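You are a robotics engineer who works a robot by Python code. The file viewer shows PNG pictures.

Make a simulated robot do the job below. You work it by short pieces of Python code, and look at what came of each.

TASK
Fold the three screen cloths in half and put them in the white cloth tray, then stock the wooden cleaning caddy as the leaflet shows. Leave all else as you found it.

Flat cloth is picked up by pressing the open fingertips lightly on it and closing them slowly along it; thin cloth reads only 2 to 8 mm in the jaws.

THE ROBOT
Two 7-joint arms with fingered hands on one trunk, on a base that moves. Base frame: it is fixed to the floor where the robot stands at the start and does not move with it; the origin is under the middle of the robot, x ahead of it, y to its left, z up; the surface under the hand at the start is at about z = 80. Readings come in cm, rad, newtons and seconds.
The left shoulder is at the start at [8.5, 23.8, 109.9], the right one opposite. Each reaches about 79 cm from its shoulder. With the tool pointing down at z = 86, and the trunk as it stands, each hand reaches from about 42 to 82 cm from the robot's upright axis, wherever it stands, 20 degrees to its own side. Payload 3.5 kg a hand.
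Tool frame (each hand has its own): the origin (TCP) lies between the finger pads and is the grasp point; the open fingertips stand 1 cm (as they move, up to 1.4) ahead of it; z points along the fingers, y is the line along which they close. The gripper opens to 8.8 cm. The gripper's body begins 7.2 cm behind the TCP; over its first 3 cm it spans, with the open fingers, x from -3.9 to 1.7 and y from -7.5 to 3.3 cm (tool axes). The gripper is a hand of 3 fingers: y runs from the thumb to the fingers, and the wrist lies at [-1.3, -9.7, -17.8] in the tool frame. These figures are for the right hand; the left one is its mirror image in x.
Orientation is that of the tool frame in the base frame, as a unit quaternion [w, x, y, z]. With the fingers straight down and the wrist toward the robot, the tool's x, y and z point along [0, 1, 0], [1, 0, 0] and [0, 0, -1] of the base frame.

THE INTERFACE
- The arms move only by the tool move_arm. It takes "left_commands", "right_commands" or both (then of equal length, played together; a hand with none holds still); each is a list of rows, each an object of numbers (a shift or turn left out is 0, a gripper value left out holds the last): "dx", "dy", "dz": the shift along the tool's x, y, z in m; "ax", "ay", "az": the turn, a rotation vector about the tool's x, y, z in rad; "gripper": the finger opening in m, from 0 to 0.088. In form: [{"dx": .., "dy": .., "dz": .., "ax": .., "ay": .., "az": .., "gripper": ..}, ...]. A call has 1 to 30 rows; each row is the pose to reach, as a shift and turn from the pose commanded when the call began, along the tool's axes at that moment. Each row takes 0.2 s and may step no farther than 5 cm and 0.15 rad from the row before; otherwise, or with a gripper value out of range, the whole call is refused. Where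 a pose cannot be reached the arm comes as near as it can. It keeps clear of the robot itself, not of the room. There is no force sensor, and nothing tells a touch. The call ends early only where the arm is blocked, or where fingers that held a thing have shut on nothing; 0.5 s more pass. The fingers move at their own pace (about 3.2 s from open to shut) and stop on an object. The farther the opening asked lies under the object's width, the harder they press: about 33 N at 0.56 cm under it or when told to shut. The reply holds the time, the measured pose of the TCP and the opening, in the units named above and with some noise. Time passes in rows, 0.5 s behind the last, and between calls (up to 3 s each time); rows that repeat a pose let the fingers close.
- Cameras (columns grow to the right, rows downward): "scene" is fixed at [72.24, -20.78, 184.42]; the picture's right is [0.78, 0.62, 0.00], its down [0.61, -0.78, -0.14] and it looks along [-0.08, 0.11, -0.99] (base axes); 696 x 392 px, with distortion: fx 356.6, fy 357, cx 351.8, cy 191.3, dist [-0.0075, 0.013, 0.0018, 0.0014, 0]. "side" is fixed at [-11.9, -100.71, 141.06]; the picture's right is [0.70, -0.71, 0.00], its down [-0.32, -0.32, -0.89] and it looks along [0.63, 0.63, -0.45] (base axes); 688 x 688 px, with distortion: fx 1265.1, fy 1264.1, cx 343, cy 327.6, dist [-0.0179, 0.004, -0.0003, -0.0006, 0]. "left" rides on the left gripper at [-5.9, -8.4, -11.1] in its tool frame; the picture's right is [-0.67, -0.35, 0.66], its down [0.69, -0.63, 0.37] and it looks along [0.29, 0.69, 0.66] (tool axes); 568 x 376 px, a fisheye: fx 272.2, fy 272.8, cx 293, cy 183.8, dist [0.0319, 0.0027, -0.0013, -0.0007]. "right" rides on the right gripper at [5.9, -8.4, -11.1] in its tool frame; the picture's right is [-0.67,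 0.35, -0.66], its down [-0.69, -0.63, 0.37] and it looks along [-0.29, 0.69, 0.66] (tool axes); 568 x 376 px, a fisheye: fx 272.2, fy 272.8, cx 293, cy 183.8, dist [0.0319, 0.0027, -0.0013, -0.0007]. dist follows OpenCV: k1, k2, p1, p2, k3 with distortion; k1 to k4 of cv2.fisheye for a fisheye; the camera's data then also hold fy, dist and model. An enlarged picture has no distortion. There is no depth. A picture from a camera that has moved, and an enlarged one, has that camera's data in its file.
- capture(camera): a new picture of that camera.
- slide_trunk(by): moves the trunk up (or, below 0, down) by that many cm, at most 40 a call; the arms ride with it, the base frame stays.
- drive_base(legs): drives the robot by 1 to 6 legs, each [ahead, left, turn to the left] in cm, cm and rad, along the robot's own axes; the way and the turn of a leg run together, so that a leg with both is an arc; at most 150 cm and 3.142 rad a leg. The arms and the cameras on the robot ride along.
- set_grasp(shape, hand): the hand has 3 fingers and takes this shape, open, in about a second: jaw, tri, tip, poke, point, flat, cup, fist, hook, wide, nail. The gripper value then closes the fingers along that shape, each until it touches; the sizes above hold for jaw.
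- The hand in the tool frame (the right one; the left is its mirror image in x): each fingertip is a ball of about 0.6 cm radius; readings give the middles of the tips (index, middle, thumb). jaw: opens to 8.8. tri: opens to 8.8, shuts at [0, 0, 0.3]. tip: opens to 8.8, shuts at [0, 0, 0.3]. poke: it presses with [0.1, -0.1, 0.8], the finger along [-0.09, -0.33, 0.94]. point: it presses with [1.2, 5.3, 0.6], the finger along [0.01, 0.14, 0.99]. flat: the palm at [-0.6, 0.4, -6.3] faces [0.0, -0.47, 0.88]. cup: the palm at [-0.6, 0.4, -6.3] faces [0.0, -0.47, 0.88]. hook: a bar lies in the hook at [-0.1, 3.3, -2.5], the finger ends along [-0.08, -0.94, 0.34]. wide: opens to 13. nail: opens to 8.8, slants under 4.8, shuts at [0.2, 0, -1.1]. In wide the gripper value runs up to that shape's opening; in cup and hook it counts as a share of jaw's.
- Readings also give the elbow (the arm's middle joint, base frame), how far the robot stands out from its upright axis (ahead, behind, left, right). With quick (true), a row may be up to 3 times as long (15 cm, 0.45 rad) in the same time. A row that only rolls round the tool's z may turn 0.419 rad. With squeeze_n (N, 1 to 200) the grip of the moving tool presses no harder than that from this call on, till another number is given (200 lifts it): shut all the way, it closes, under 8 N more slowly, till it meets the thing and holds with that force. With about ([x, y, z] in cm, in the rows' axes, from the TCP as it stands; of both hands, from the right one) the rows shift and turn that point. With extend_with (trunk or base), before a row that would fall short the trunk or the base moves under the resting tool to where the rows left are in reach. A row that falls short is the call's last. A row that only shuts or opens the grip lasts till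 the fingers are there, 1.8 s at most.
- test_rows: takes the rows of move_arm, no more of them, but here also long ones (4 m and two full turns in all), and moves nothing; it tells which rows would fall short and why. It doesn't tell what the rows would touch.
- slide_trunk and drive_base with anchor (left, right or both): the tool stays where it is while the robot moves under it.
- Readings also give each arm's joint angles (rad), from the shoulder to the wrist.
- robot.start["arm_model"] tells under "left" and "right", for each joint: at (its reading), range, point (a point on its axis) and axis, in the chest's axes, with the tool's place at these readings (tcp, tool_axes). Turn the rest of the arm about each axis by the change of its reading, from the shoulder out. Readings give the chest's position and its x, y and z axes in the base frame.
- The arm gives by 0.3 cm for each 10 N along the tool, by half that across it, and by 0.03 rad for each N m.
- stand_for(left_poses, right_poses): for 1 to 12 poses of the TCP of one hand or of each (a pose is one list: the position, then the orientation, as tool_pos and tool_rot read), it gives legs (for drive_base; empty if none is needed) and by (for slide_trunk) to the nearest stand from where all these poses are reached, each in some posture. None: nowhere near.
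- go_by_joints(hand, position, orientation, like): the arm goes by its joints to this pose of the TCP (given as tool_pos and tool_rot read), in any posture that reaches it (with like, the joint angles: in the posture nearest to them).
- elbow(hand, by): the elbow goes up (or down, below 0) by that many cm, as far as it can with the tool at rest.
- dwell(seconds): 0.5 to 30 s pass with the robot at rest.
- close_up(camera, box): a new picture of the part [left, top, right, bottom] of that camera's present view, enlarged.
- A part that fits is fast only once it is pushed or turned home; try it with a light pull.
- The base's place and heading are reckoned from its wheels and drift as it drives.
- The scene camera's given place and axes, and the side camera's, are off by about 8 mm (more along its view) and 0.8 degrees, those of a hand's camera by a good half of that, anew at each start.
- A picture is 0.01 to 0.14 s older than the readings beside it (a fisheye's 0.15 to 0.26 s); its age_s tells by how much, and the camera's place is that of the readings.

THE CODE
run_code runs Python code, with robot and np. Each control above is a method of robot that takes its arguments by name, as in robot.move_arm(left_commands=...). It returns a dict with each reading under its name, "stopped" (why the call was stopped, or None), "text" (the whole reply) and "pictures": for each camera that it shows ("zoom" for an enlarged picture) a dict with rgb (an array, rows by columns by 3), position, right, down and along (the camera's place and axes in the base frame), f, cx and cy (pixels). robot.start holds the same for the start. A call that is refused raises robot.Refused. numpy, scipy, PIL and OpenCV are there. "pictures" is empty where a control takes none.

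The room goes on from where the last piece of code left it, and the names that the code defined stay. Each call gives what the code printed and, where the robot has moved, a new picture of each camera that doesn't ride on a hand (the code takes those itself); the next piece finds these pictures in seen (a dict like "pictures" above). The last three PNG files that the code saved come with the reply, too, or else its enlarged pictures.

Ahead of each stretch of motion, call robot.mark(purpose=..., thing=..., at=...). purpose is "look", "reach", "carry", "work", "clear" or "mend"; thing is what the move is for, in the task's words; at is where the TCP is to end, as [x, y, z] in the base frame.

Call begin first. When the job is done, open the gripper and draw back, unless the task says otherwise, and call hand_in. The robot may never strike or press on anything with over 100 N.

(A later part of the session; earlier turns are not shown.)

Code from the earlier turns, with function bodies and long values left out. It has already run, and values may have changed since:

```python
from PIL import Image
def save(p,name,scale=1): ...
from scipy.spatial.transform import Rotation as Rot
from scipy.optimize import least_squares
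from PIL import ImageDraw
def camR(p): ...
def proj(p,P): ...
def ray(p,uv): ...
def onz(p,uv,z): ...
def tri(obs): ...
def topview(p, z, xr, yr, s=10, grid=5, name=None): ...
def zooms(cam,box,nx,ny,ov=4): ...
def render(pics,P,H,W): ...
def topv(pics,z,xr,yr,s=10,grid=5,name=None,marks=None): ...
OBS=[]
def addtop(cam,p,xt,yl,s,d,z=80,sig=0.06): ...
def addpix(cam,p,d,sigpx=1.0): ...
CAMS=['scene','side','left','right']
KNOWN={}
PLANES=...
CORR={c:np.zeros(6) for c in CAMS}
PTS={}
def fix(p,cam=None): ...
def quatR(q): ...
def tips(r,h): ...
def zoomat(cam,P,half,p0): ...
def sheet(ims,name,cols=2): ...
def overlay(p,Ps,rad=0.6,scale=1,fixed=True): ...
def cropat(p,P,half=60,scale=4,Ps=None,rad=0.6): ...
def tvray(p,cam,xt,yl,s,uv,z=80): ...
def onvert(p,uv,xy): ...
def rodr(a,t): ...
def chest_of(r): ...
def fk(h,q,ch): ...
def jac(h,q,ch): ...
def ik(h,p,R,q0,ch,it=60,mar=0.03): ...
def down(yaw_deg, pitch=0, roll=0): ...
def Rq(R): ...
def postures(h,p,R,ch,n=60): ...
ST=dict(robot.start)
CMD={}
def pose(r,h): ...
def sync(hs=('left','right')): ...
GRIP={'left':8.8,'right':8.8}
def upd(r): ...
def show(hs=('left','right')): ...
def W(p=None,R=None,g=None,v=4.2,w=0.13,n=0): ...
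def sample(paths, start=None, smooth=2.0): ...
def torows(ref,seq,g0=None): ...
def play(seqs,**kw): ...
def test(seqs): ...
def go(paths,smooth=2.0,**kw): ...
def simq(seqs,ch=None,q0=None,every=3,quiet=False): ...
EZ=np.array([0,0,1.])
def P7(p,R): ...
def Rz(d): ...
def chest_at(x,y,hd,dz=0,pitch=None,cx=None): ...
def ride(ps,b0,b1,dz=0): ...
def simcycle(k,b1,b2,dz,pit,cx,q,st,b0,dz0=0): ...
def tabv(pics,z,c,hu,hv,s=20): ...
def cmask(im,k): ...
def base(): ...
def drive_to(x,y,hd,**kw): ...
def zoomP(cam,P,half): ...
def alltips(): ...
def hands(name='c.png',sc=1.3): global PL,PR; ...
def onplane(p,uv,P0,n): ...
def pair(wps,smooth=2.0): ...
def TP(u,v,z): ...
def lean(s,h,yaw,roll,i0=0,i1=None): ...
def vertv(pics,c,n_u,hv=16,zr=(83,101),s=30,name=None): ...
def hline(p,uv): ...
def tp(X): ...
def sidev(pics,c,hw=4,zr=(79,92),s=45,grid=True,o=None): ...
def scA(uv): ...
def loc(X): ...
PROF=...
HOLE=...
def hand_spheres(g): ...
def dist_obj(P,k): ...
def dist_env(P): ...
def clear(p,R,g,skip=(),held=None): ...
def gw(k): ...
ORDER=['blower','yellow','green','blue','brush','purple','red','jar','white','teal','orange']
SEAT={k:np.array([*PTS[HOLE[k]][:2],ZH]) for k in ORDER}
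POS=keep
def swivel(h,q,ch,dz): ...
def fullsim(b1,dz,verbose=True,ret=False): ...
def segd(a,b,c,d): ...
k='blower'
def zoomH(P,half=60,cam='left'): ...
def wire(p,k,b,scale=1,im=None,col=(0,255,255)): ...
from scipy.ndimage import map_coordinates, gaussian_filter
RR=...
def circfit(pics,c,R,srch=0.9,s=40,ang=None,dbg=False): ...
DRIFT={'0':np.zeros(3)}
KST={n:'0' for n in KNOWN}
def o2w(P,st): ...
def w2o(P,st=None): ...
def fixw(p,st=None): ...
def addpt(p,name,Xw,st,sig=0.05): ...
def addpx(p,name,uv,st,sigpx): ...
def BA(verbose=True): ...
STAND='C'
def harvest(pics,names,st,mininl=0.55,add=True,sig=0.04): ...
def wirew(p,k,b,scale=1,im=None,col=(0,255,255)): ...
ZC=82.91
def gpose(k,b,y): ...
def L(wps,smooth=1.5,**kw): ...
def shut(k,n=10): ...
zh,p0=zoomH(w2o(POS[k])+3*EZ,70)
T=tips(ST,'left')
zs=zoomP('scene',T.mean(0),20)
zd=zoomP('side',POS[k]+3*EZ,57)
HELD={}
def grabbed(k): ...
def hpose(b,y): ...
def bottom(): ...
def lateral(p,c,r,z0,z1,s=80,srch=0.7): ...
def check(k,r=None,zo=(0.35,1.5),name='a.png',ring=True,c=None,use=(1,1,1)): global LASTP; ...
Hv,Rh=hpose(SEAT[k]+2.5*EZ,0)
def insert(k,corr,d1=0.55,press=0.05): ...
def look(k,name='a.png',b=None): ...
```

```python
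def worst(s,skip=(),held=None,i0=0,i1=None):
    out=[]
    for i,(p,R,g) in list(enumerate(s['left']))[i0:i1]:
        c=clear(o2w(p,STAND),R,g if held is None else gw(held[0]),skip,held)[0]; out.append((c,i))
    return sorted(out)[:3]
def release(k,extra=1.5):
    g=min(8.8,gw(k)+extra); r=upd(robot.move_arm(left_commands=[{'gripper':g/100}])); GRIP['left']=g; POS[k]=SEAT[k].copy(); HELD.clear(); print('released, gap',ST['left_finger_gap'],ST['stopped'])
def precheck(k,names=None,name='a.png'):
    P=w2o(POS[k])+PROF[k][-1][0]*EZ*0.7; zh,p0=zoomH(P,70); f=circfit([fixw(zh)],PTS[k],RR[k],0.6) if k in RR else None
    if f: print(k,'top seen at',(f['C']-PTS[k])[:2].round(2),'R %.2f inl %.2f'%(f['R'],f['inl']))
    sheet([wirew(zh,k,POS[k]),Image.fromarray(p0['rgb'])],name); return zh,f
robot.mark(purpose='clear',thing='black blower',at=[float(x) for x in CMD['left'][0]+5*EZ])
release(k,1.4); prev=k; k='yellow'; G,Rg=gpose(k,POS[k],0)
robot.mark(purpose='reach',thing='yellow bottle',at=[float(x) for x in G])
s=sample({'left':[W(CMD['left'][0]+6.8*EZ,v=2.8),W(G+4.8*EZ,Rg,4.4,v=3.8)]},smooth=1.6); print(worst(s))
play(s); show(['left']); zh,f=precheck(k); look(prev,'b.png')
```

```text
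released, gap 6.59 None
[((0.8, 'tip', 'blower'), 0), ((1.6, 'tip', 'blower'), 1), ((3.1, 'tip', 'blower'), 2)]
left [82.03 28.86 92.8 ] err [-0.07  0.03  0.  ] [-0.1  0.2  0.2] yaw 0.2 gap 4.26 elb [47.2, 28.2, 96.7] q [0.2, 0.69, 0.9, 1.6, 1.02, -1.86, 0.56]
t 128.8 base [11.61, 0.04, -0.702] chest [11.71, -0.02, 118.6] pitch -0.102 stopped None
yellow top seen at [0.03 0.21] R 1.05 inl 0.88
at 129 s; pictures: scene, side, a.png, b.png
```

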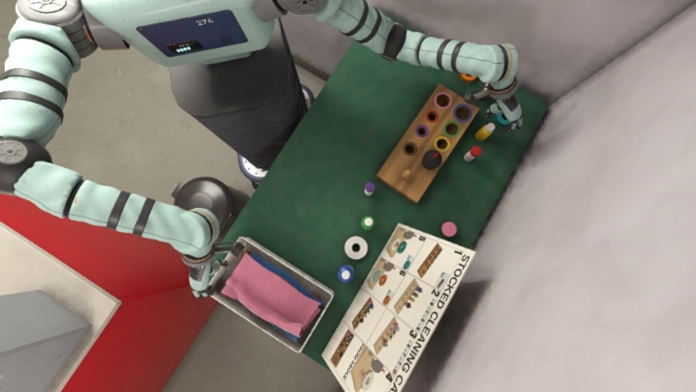

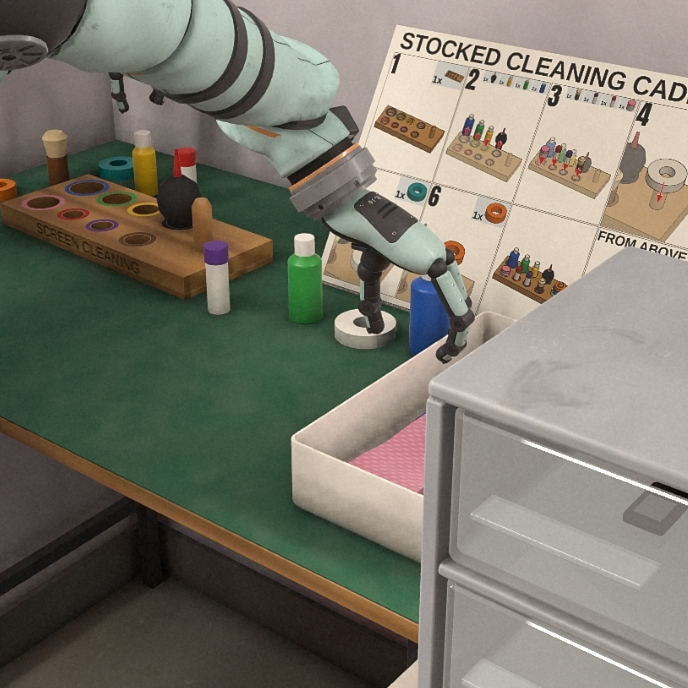

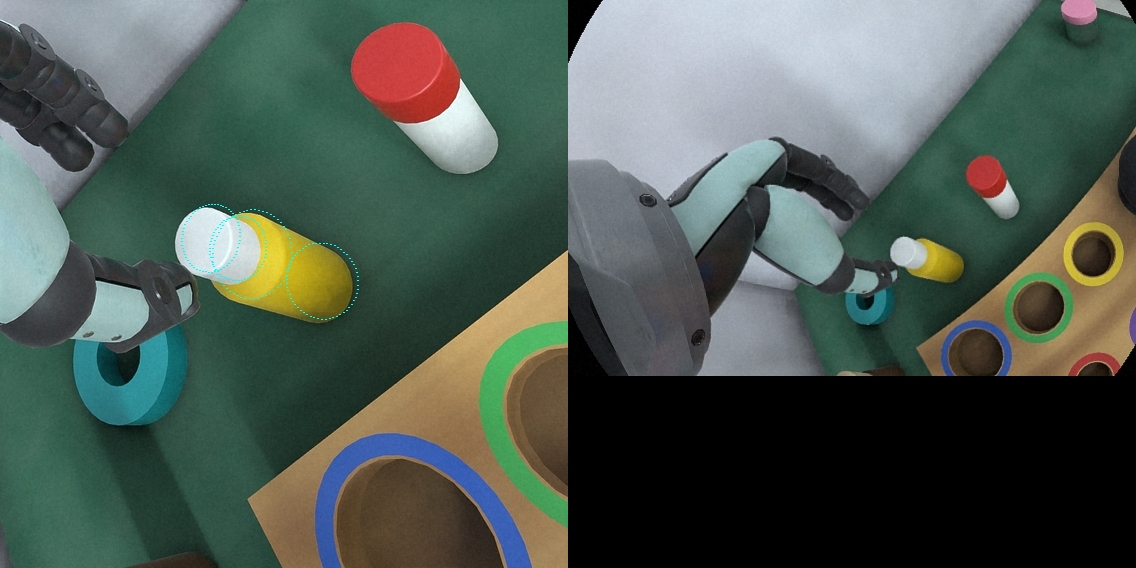

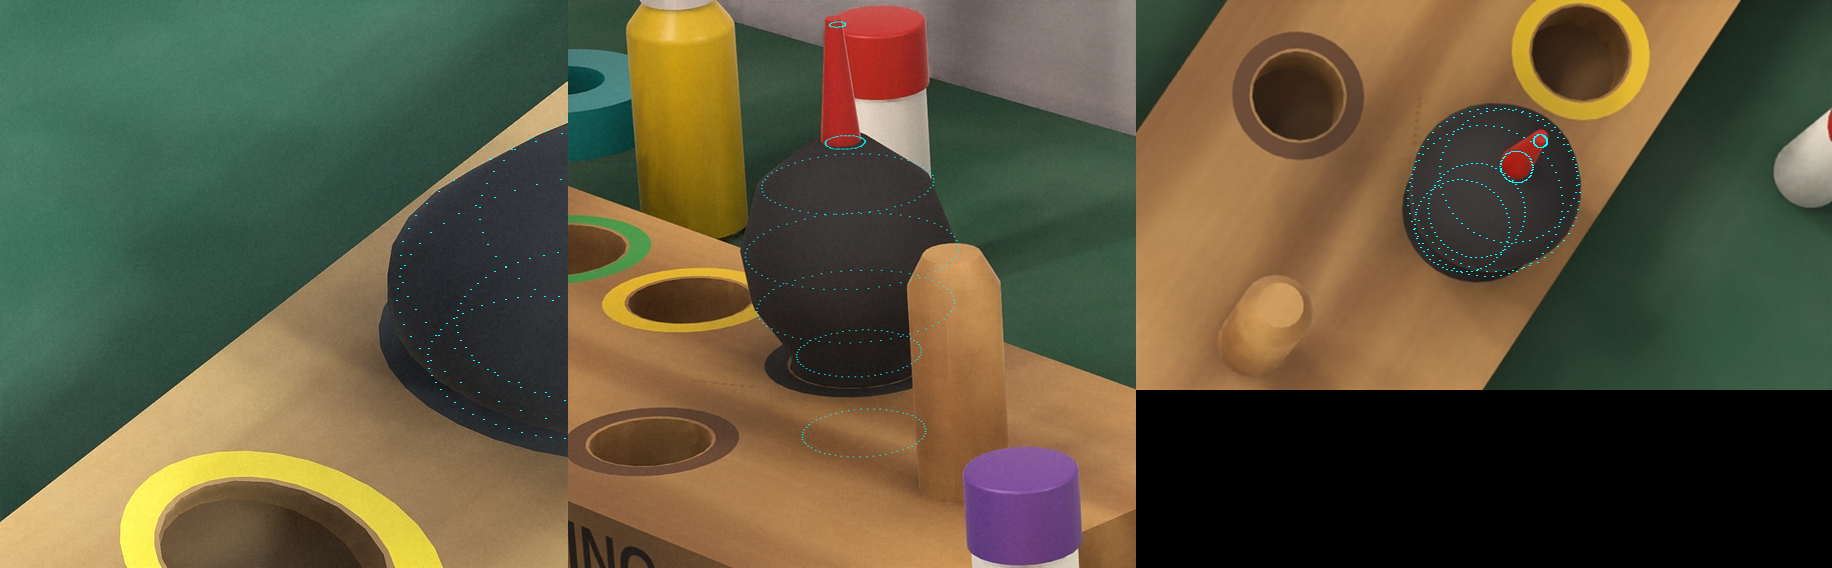

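```python
Zy=zooms('left',[250,0,568,376],2,3)
ims=harvest(Zy,['hblue','hgreen','hyellow','yellow','red','teal','jar'],'C',0.6,sig=0.03)
zs=zoomP('scene',PTS['hyellow'],40); harvest([zs],['hblue','hgreen','hyellow','hbrown','hred'],'0',add=False)
BA()
def refresh():
    for n in ORDER:
        if np.linalg.norm(POS[n][:2]-SEAT[n][:2])>1: POS[n][:2]=PTS[n][:2]
        SEAT[n][:2]=PTS[HOLE[n]][:2]
    POS['peg'][:2]=PTS['peg'][:2]
refresh(); harvest(Zy,['hblue','hgreen','hyellow','yellow','red','teal','jar'],'C',0.6,add=False)
print({n:PTS[n].round(2).tolist() for n in ORDER})
```

```text
left C hblue [-0.03  0.26] R 2.88 inl 1.00
left C hgreen [-0.02  0.23] R 2.58 inl 1.00
left C hyellow [-0.    0.22] R 2.28 inl 1.00
left C yellow [0.03 0.21] R 1.05 inl 0.87
left C red [0.05 0.21] R 1.29 inl 0.91
left C teal [0.05 0.3 ] R 2.82 inl 0.67
left C jar [0.07 0.21] R 1.99 inl 0.82
scene 0 hblue [-0.04  0.03] R 2.87 inl 0.89
scene 0 hgreen [-0.04  0.02] R 2.56 inl 1.00
scene 0 hyellow [-0.03  0.02] R 2.29 inl 1.00
scene 0 hbrown [-0.03  0.02] R 2.17 inl 1.00
scene 0 hred [-0.04  0.02] R 1.97 inl 1.00
scene [-1.13 -0.   -0.49] [-0.04 -0.03  0.38]
side [ 0.17 -0.09 -0.23] [ 0.08  0.43 -1.16]
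left [-0.58 -0.43  0.08] [-0.41 -0.11 -0.84]
right [ 0.2 -0.4 -0. ] [0.53 0.18 0.87]
{'0': ([0.0, 0.0], np.float64(0.0)), 'P': ([0.14, -0.12], np.float64(-0.03)), 'C': ([0.25, -0.62], np.float64(0.45))} shift at caddy {'0': [0.0, 0.0, 0.0], 'P': [0.15, -0.15, 0.0], 'C': [0.09, -0.05, 0.0]}
{'hblue': [73.85, 30.62, 82.82], 'hblack': [74.92, 12.52, 82.82], 'hbrown': [67.99, 12.13, 82.82], 'peg': [71.76, 4.53, 88.8], 'red': [83.15, 21.47, 87.75], 'jar': [90.39, -0.15, 84.1], 'blue': [75.11, -27.28, 90.06]}
rms 0.061 big [('right', 'cNR', '0', 0.12), ('side', 'R0i', '0', 0.14), ('left', 'L0i', '0', 0.13), ('left', 'L0m', '0', 0.16), ('left', 'L0t', '0', 0.17), ('right', 'R0m', '0', 0.11), ('right', 'R0t', '0', 0.24), ('scene', 'L0i', '0', 0.38), ('scene', 'L0t', '0', 0.23), ('scene', 'R0i', '0', 0.2), ('scene', 'blower', '0', 0.13)]
left C hblue [-0.02  0.03] R 2.89 inl 1.00
left C hgreen [-0.02  0.02] R 2.59 inl 1.00
left C hyellow [-0.02  0.02] R 2.29 inl 1.00
left C yellow [-0.    0.01] R 1.05 inl 0.83
left C red [0.02 0.01] R 1.29 inl 0.92
left C teal [0.03 0.06] R 2.83 inl 0.68
left C jar [0.03 0.03] R 2.00 inl 0.82
{'blower': [90.97, 15.6, 91.13], 'yellow': [82.27, 29.29, 88.6], 'green': [71.46, -12.76, 89.38], 'blue': [75.11, -27.28, 90.06], 'brush': [75.74, 40.09, 87.72], 'purple': [65.93, -4.83, 87.79], 'red': [83.15, 21.47, 87.75], 'jar': [90.39, -0.15, 84.1], 'white': [73.01, -20.14, 81.46], 'teal': [84.55, 38.58, 81.47], 'orange': [67.98, 43.14, 81.5]}
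at 129 s; pictures: 282_zoom.png, 283_zoom.png, 284_zoom.png
```

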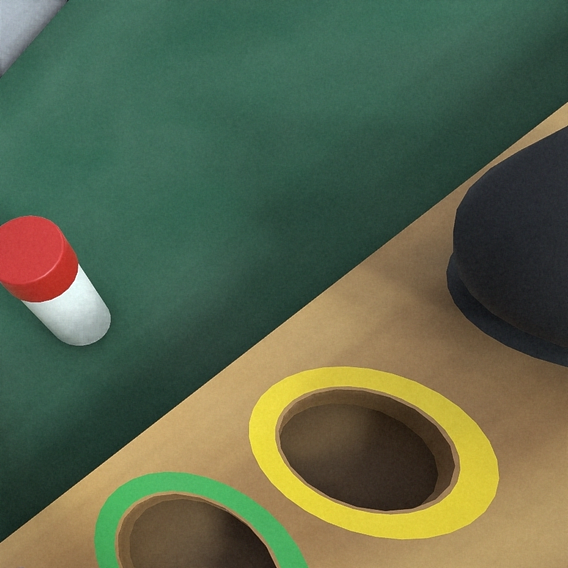

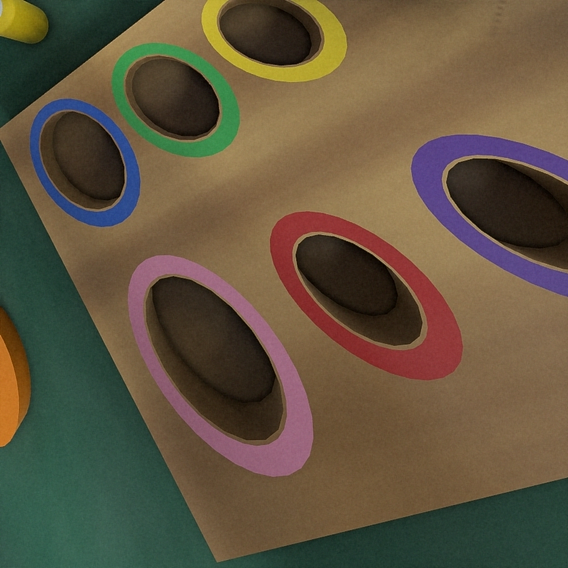

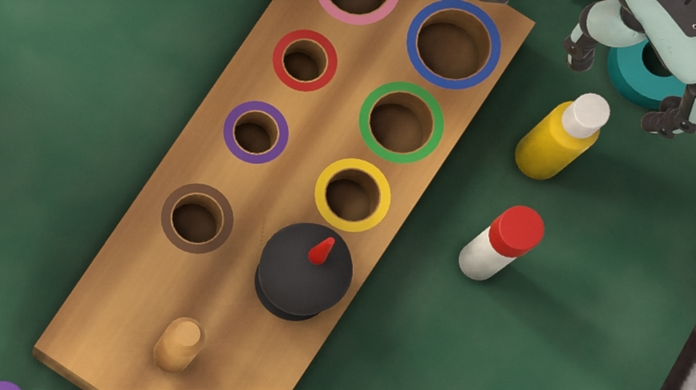

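```python
def BA(verbose=True):
    names=sorted({o[2] for o in OBS}-set(KNOWN)); idx={n:i for i,n in enumerate(names)}; sts=list(DRIFT); ns=len(sts)-1
    gs=[None]; gi=[]
    for o in OBS:
        if o[0] in('scene','side') or o[2] in KNOWN: gi.append(0); continue
        m=[j for j,g in enumerate(gs) if g is not None and np.linalg.norm(g-o[1]['position'])<0.5]
        if not m: gs.append(o[1]['position']); m=[len(gs)-1]
        gi.append(m[0])
    gi=np.array(gi); o1=24+3*ns; o0=o1+6*(len(gs)-1)
    x0=np.concatenate([CORR[c] for c in CAMS]+[DRIFT[s] for s in sts[1:]]+[np.zeros(o0-o1)]+[PTS[n] for n in names])
    ci=np.array([CAMS.index(o[0]) for o in OBS]); Rs=np.array([o[1]['R'] for o in OBS]); Os=np.array([o[1]['position'] for o in OBS]); Ds=np.array([o[3] for o in OBS]); Ss=np.array([o[4] for o in OBS]); si=np.array([sts.index(o[5]) for o in OBS])
    kn=list(KNOWN); pi=np.array([idx[o[2]] if o[2] in idx else len(names)+kn.index(o[2]) for o in OBS]); KP=np.array([KNOWN[k] for k in kn]); ks=np.array([sts.index(KST[k]) for k in kn])
    def f(x,full=False):
        C=x[:24].reshape(4,6); D=np.vstack([np.zeros(3),x[24:o1].reshape(-1,3)]); Dr=Rot.from_rotvec(D[:,2:]*EZ).as_matrix(); Dt=D*[1,1,0]; N=np.vstack([np.zeros(6),x[o1:o0].reshape(-1,6)])
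        P=np.vstack([x[o0:].reshape(-1,3),np.einsum('nij,nj->ni',Dr[ks],KP)+Dt[ks]])
        Po=np.einsum('nji,nj->ni',Dr[si],P[pi]-Dt[si]); CC=C[ci]+N[gi]
        X=np.einsum('nij,nj->ni',Rs,Po-Os)-CC[:,3:]; X=Rot.from_rotvec(CC[:,:3]).apply(X); L_=np.linalg.norm(X,axis=1); e=(X/L_[:,None]-Ds)
        if full: return np.linalg.norm(e,axis=1)*L_,N
        r=[(e/Ss[:,None]).ravel(),(D[1:]/[.6,.6,.015]).ravel(),(N[1:]/[.002,.002,.002,.07,.07,.07]).ravel()]
        for i in range(4):
            k=1 if i<2 else 0.55; r+= [C[i,:3]/(0.011*k),C[i,3:]/(np.array([.6,.6,1.0])*k)]
        for g,s in PLANES:
            z=np.array([P[idx[n],2] for n in g if n in idx]); r.append((z-z.mean())/s)
        return np.concatenate(r)
    s=least_squares(f,x0,loss='soft_l1',f_scale=2,x_scale='jac')
    for i,c in enumerate(CAMS): CORR[c]=s.x[6*i:6*i+6]
    for i,t in enumerate(sts[1:]): DRIFT[t]=s.x[24+3*i:27+3*i]
    for n in names: PTS[n]=s.x[o0+3*idx[n]:o0+3+3*idx[n]]
    e,N=f(s.x,True)
    if verbose:
        for c in CAMS: print(c,np.degrees(CORR[c][:3]).round(2),CORR[c][3:].round(2))
        print({t:(d[:2].round(2).tolist(),float(np.degrees(d[2]).round(2))) for t,d in DRIFT.items()},'shift at caddy',{t:(o2w([72,20,0],t)-[72,20,0]).round(2).tolist() for t in DRIFT})
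        print('pose errs',np.c_[np.degrees(N[1:,:3]),N[1:,3:]].round(2).tolist())
        print({n:PTS[n].round(2).tolist() for n in ['hblue','hblack','hbrown','peg','red','jar','blue','yellow']})
        print('rms',np.sqrt((e**2).mean()).round(3),'big',[(o[0],o[2],o[5],round(float(v),2)) for o,v in zip(OBS,e) if v>0.1])
BA(); refresh(); harvest(Zy,['hblue','hgreen','hyellow','yellow','red','teal','jar'],'C',0.6,add=False)
T=tips(ST,'left'); zs=zoomP('scene',T.mean(0),20); zd=zoomP('side',T.mean(0),57); zh=zoomH(T.mean(0),60)[0]
sheet([overlay(zs,o2w(T,'C')),overlay(zd,o2w(T,'C')),overlay(zh,T)],'a.png')
```

```text
scene [-1.09 -0.03 -0.27] [-0.06 -0.31  0.96]
side [ 0.1   0.11 -0.12] [ 0.26  0.42 -0.17]
left [-0.39 -0.28  0.2 ] [-0.31 -0.26 -0.88]
right [-0.06 -0.3   0.07] [0.55 0.19 0.99]
{'0': ([0.0, 0.0], 0.0), 'P': ([-0.08, -0.17], -0.08), 'C': ([-0.07, -0.36], 0.44)} shift at caddy {'0': [0.0, 0.0, 0.0], 'P': [-0.06, -0.27, 0.0], 'C': [-0.22, 0.2, 0.0]}
pose errs [[0.0, -0.06, -0.02, 0.0, 0.03, -0.04], [0.01, 0.02, 0.01, -0.05, 0.05, -0.03], [-0.0, 0.05, 0.03, -0.02, 0.01, -0.01], [0.01, -0.03, -0.01, 0.02, 0.01, -0.0], [0.06, 0.06, -0.02, -0.06, 0.06, 0.01], [-0.04, -0.09, 0.03, 0.09, -0.05, 0.01]]
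{'hblue': [73.53, 30.55, 82.97], 'hblack': [74.66, 12.61, 82.96], 'hbrown': [67.79, 12.17, 82.96], 'peg': [71.54, 4.62, 88.9], 'red': [82.78, 21.51, 87.89], 'jar': [90.08, 0.08, 84.22], 'blue': [75.0, -26.95, 90.13], 'yellow': [81.88, 29.24, 88.74]}
rms 0.038 big [('right', 'cNR', '0', 0.14), ('right', 'R0t', '0', 0.14), ('scene', 'L0i', '0', 0.18), ('scene', 'R0i', '0', 0.13)]
left C hblue [-0.02  0.16] R 2.87 inl 1.00
left C hgreen [-0.01  0.14] R 2.57 inl 1.00
left C hyellow [-0.    0.13] R 2.27 inl 1.00
left C yellow [0.02 0.14] R 1.04 inl 0.85
left C red [0.04 0.12] R 1.28 inl 0.89
left C teal [0.04 0.19] R 2.81 inl 0.67
left C jar [0.04 0.12] R 1.98 inl 0.82
at 129 s; pictures: a.png
```

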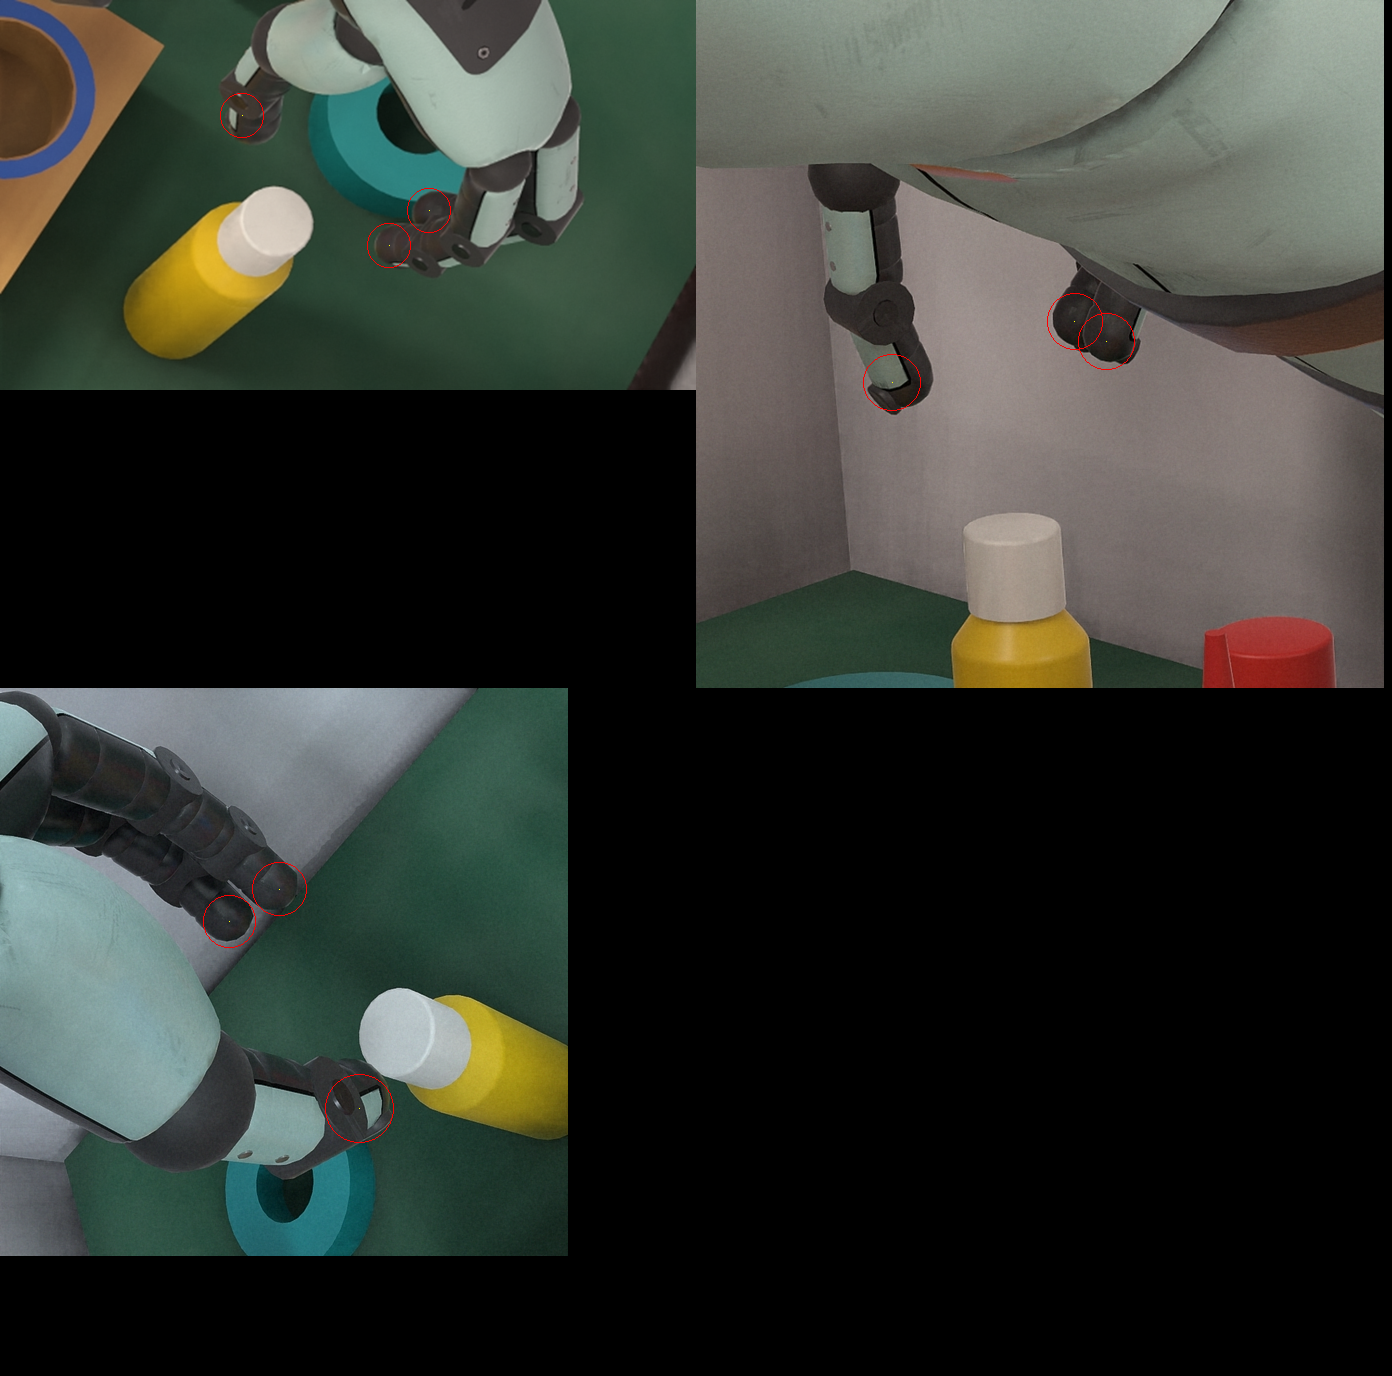

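```python
ZT=80.27; ZC=82.96; ZH=80.96
for n in ORDER:
    SEAT[n][2]=ZH; POS[n][2]=ZT if n!='blower' else ZH
POS['peg'][2]=ZC; SEAT['white'][2]=ZC; SEAT['teal'][2]=ZC+1.34; SEAT['orange'][2]=ZC+2.7
G,Rg=gpose(k,POS[k]+np.array([0,0.07,0]),0); G=G+np.array([0.05,-0.02,0])
L([W(G+2*EZ,Rg,4.2,v=2),W(G,g=3.6,v=1.3)],smooth=1.2); shut(k); show(['left']); look(k,'b.png',POS[k])
```

```text
gap 1.38 want 2.1 [[-0.56, 1.18, 0.44], [0.81, 1.1, 0.29], [-0.05, -1.65, 0.17]] None
left [82.1  28.89 88.02] err [-0.06 -0.   -0.03] [-0.1  0.2  0.2] yaw 0.2 gap 1.38 elb [45.6, 27.91, 95.4] q [0.16, 0.63, 0.87, 1.54, 0.93, -1.68, 0.47]
t 132.2 base [11.61, 0.04, -0.702] chest [11.69, -0.03, 118.6] pitch -0.1019 stopped None
at 132 s; pictures: scene, side, b.png
```

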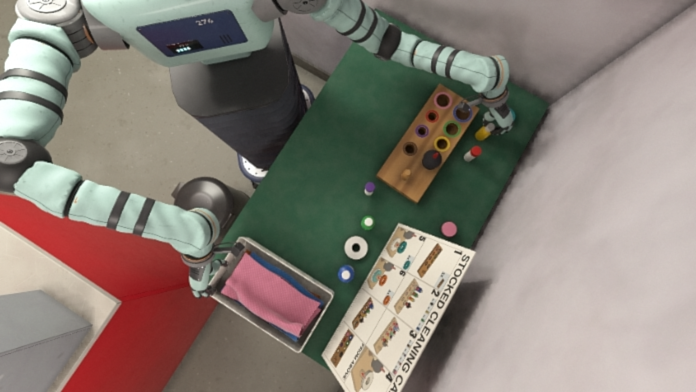

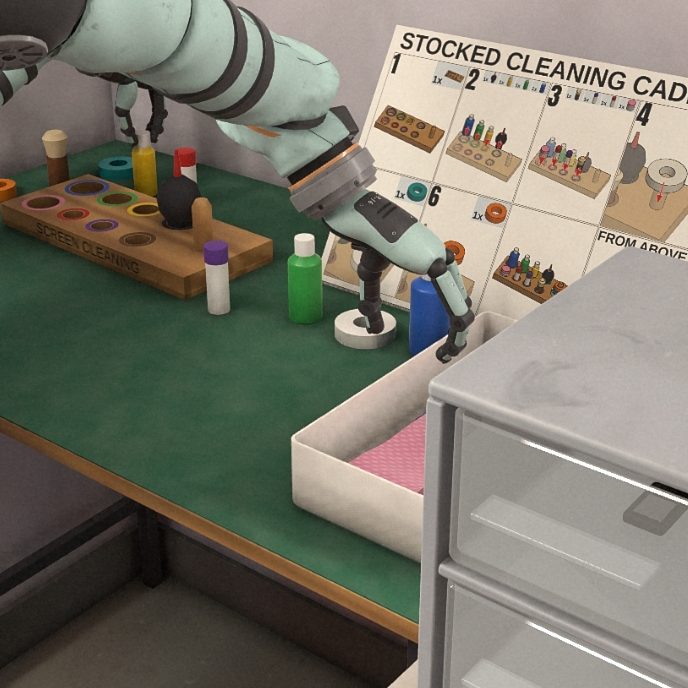

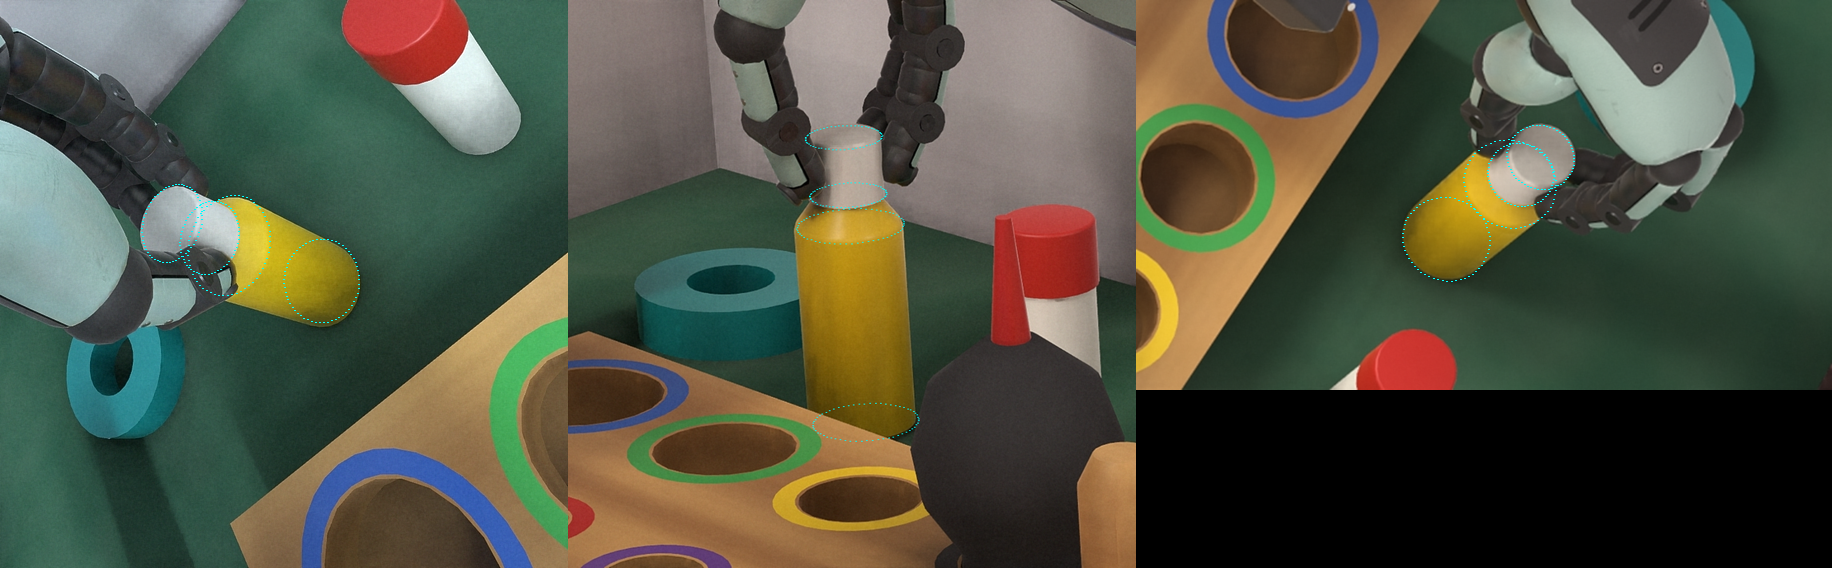

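```python
grabbed(k); Hv,Rh=hpose(SEAT[k]+2.5*EZ,0)
robot.mark(purpose='carry',thing='yellow bottle to its hole in the caddy',at=[float(x) for x in Hv-2.5*EZ])
s=sample({'left':[W(CMD['left'][0]+4.9*EZ,v=2.2),W(Hv+1.7*EZ,Rh,v=3.0),W(Hv,v=1.0)]},smooth=1.8); print(worst(s,(k,),(k,HELD['off'])))
play(s); show(['left']); est=check(k,zo=(1.0,3.0))
```

```text
off [0.08 0.11 7.75]
[((2.6, 'heldrim', 'blower'), 7), ((2.6, 'heldrim', 'blower'), 8), ((2.7, 'heldrim', 'blower'), 9)]
left [74.25 18.77 91.18] err [-0.11 -0.03 -0.03] [-0.1  0.2  0.2] yaw 0.2 gap 1.41 elb [41.9, 24.0, 91.7] q [0.14, 0.42, 0.74, 2.04, 0.96, -2.08, 0.87]
t 134.6 base [11.61, 0.04, -0.702] chest [11.69, -0.05, 118.61] pitch -0.1019 stopped None
left ring [-0.08 -0.08] inl 0.72 left right dir [ 0.58 -0.82] offset -0.19 r 1.49 score 9.8
side ring [-0.02 -0.01] inl 0.51 side right dir [ 0.81 -0.58] offset -0.19 r 1.50 score 12.1
scene ring [-0.02  0.03] inl 0.78 scene right dir [ 1.   -0.06] offset -0.12 r 1.49 score 7.3
thing minus hole [-0.12  0.15] res [0.01] expected [-0.14 -0.04] bottom z 83.43
at 135 s; pictures: scene, side, a.png
```

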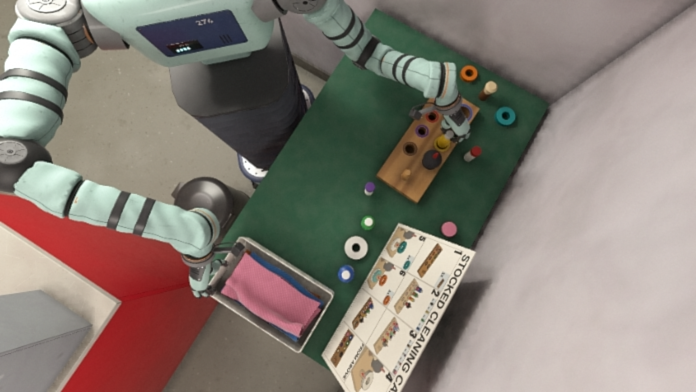

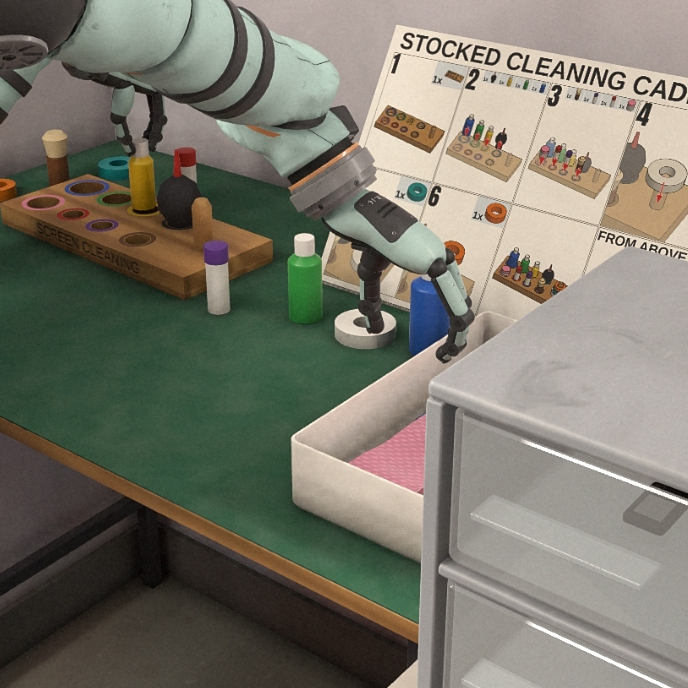

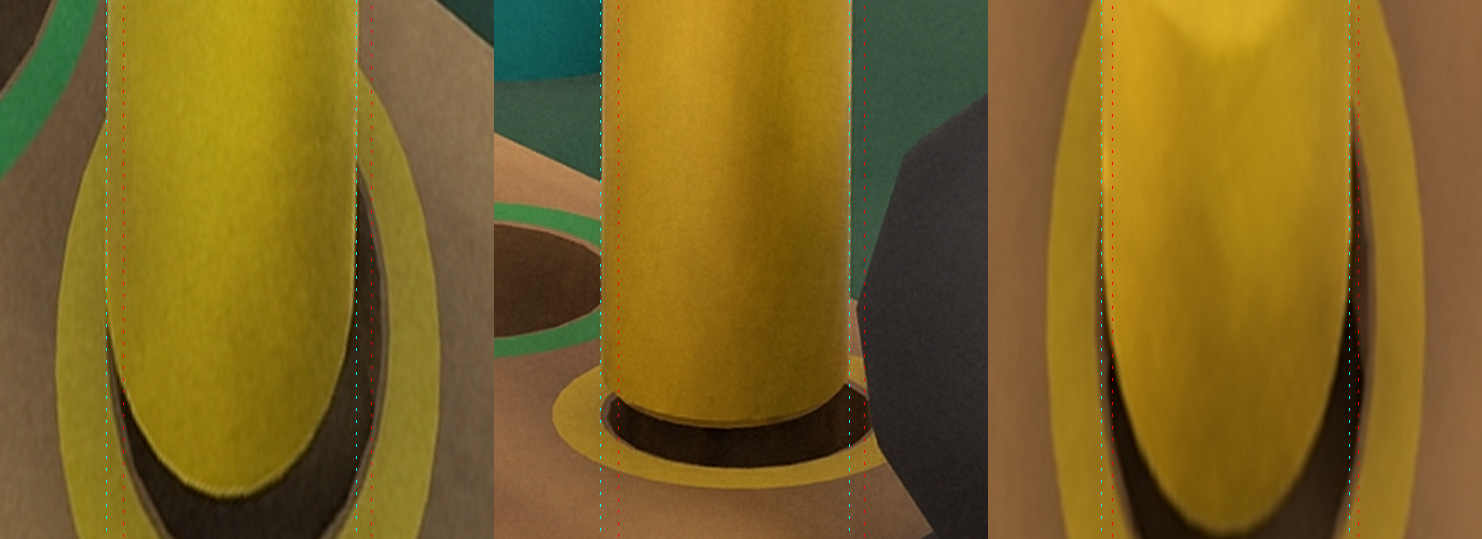

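```python
ok=insert(k,-est); look(k)
```

```text
mouth err [-0.04  0.03 -0.03] gap 1.44
left [74.44 18.64 88.78] err [-0.04 -0.01  0.09] [-0.1  0.2  0.2] yaw 0.2 gap 1.44 elb [40.7, 24.3, 91.4] q [0.1, 0.4, 0.71, 2.0, 0.89, -1.95, 0.82]
t 136.9 base [11.61, 0.04, -0.702] chest [11.64, -0.06, 118.61] pitch -0.1016 stopped None
at 137 s; pictures: scene, side, a.png
```

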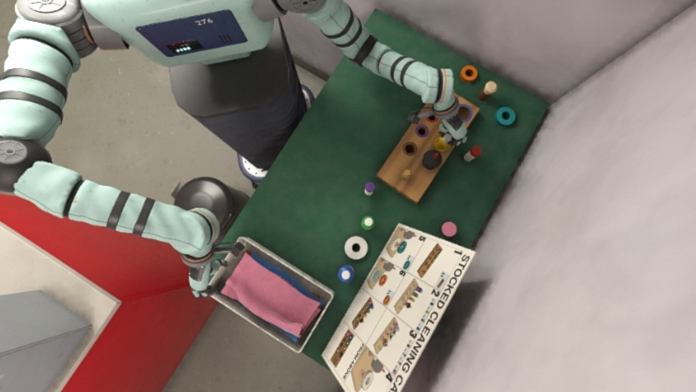

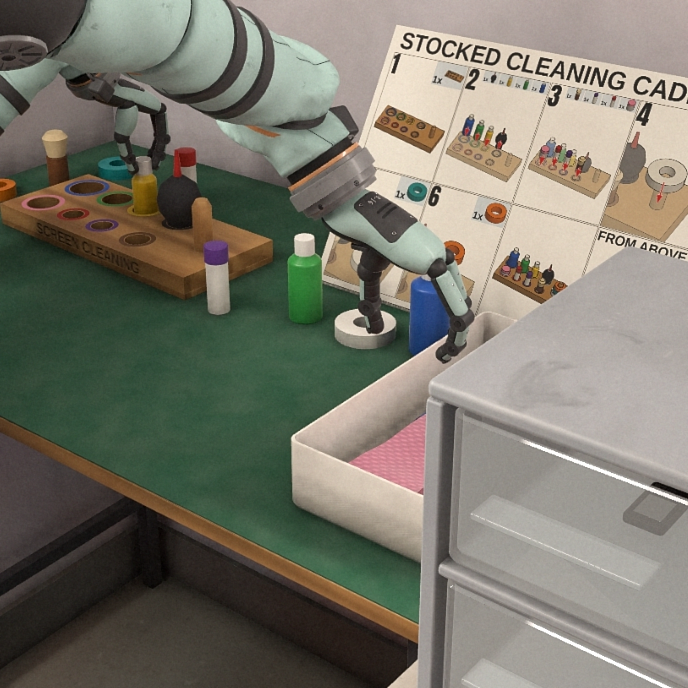

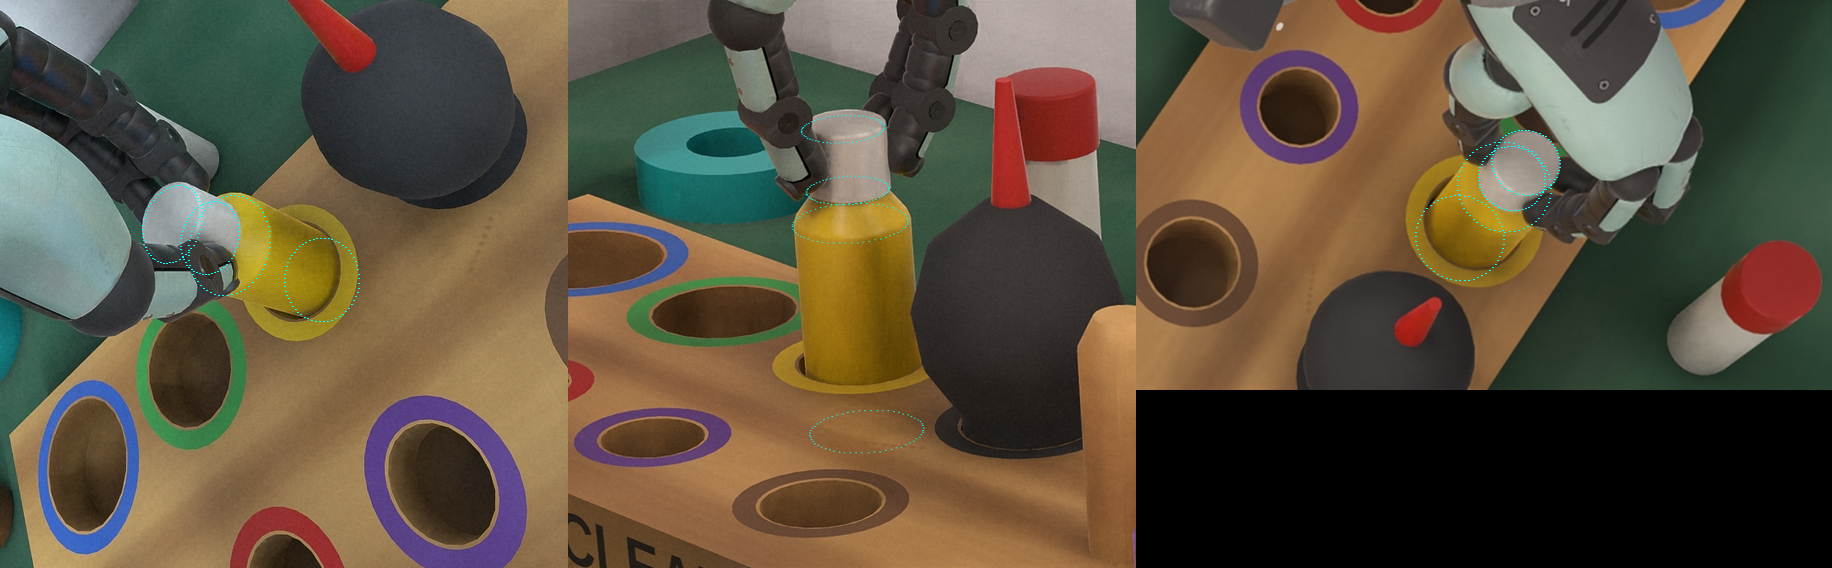

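```python
for n in ORDER[:8]: SEAT[n][2]=81.02
robot.mark(purpose='clear',thing='yellow bottle',at=[float(x) for x in CMD['left'][0]+5*EZ])
release(k,1.0); prev=k; k='green'; G,Rg=gpose(k,POS[k],-20)
robot.mark(purpose='reach',thing='green bottle',at=[float(x) for x in G])
s=sample({'left':[W(CMD['left'][0]+6.3*EZ,v=2.6),W(np.r_[G[0],G[1]+10,95],None,4.2),W(G+4.3*EZ,Rg,4.2,v=3.4)]},smooth=1.6); print(worst(s))
play(s); show(['left']); zh,f=precheck(k)
```

```text
released, gap 2.94 None
[((0.5, 'ttip', 'yellow'), 0), ((1.6, 'tip', 'yellow'), 1), ((2.2, 'tip', 'blower'), 4)]
left [ 71.2  -12.81  93.06] err [ 0.01  0.02 -0.04] [0. 0. 0.] yaw -20.0 gap 4.06 elb [47.31, 9.4, 93.9] q [0.57, 0.27, 0.07, 1.86, 0.74, -2.14, 1.15]
t 142.3 base [11.61, 0.04, -0.702] chest [11.69, -0.17, 118.61] pitch -0.1025 stopped None
green top seen at [ 0.09 -0.14] R 1.04 inl 0.92
at 142 s; pictures: scene, side, a.png
```

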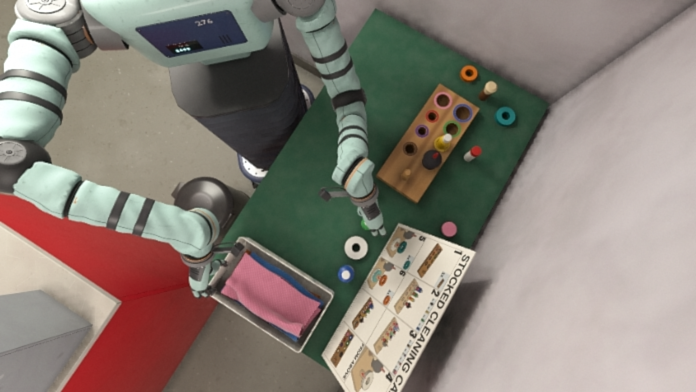

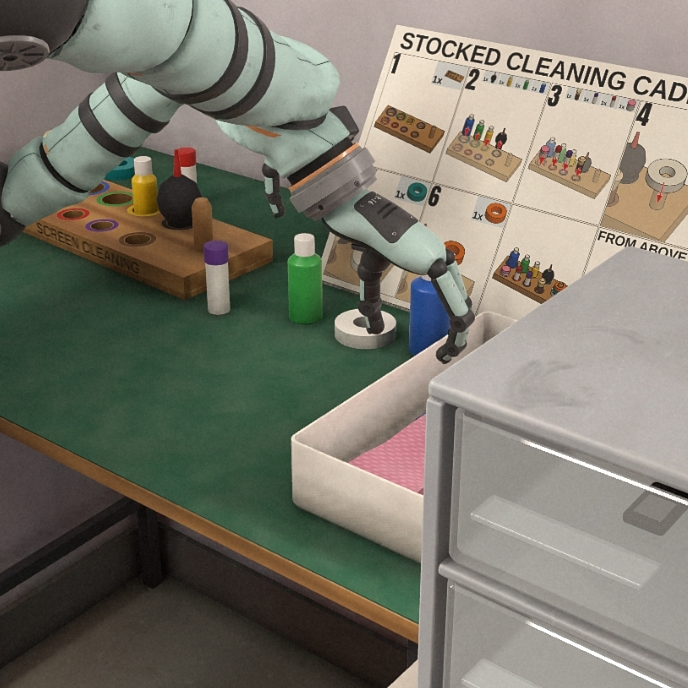

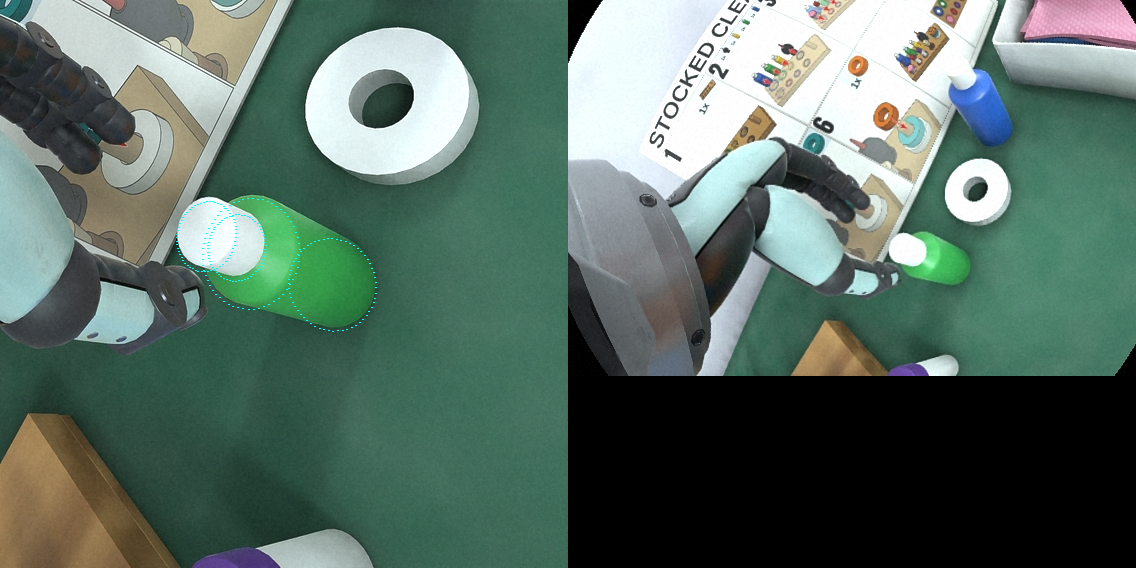

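```python
def take(k,y,f=None,gain=0.7,g=None,n=10):
    d=np.zeros(3)
    if f and f['inl']>0.5: d=gain*(f['C']-PTS[k])*[1,1,0]
    POS[k]=POS[k]+d; G,Rg=gpose(k,POS[k],y); e=(pose(ST,'left')[0]-CMD['left'][0])*[1,1,0]; G=G-e; g=g or gw(k)+1.4
    L([W(G+min(2,(CMD['left'][0]-G)[2]*0.6)*EZ,Rg,v=2),W(G,g=g,v=1.3)],smooth=1.2); shut(k,n); grabbed(k)
    return ST['left_finger_gap']>gw(k)-1.3
def carry(k,y,via,hov=2.45,vz=1.0):
    Hv,Rh=hpose(SEAT[k]+hov*EZ,y)
    robot.mark(purpose='carry',thing=NAME[k]+' to its place in the caddy',at=[float(x) for x in Hv-hov*EZ])
    wp=[]
    for b,yy,v in via: p,R=hpose(np.array(b,float),yy); wp.append(W(p,R,v=v))
    s=sample({'left':wp+[W(Hv+1.5*EZ,Rh,v=2.2),W(Hv,v=vz)]},smooth=1.8); w=worst(s,(k,'peg') if HOLE[k]=='peg' else (k,),(k,HELD['off'])); print(len(s['left']),w); return s,w[0][0][0]
NAME=dict(green='green bottle',blue='blue bottle',brush='brush',purple='purple-capped tube',red='red-capped tube',jar='pink-lidded jar',white='white roll',teal='teal roll',orange='orange roll')
if take(k,-20,f):
    s,c=carry(k,5,[((*POS[k][:2],88.5),-20,2.5),((70.3,-5,90.3),-15,3.5),((70.0,15,90.3),0,4),((*SEAT[k][:2],89.5),5,3)])
    if c>0.7:
        play(s); show(['left']); est=check(k,zo=(1.0,3.0))
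```

```text
gap 1.28 want 2.1 [[-0.57, 1.21, 0.38], [0.96, 1.23, 0.27], [-0.01, -1.52, 0.37]] None
off [0.13 0.09 8.54]
20 [((0.4, 'heldrim', 'yellow'), 13), ((0.8, 'heldrim', 'yellow'), 12), ((1.4, 'heldrim', 'peg'), 8)]
at 145 s; pictures: scene, side
```

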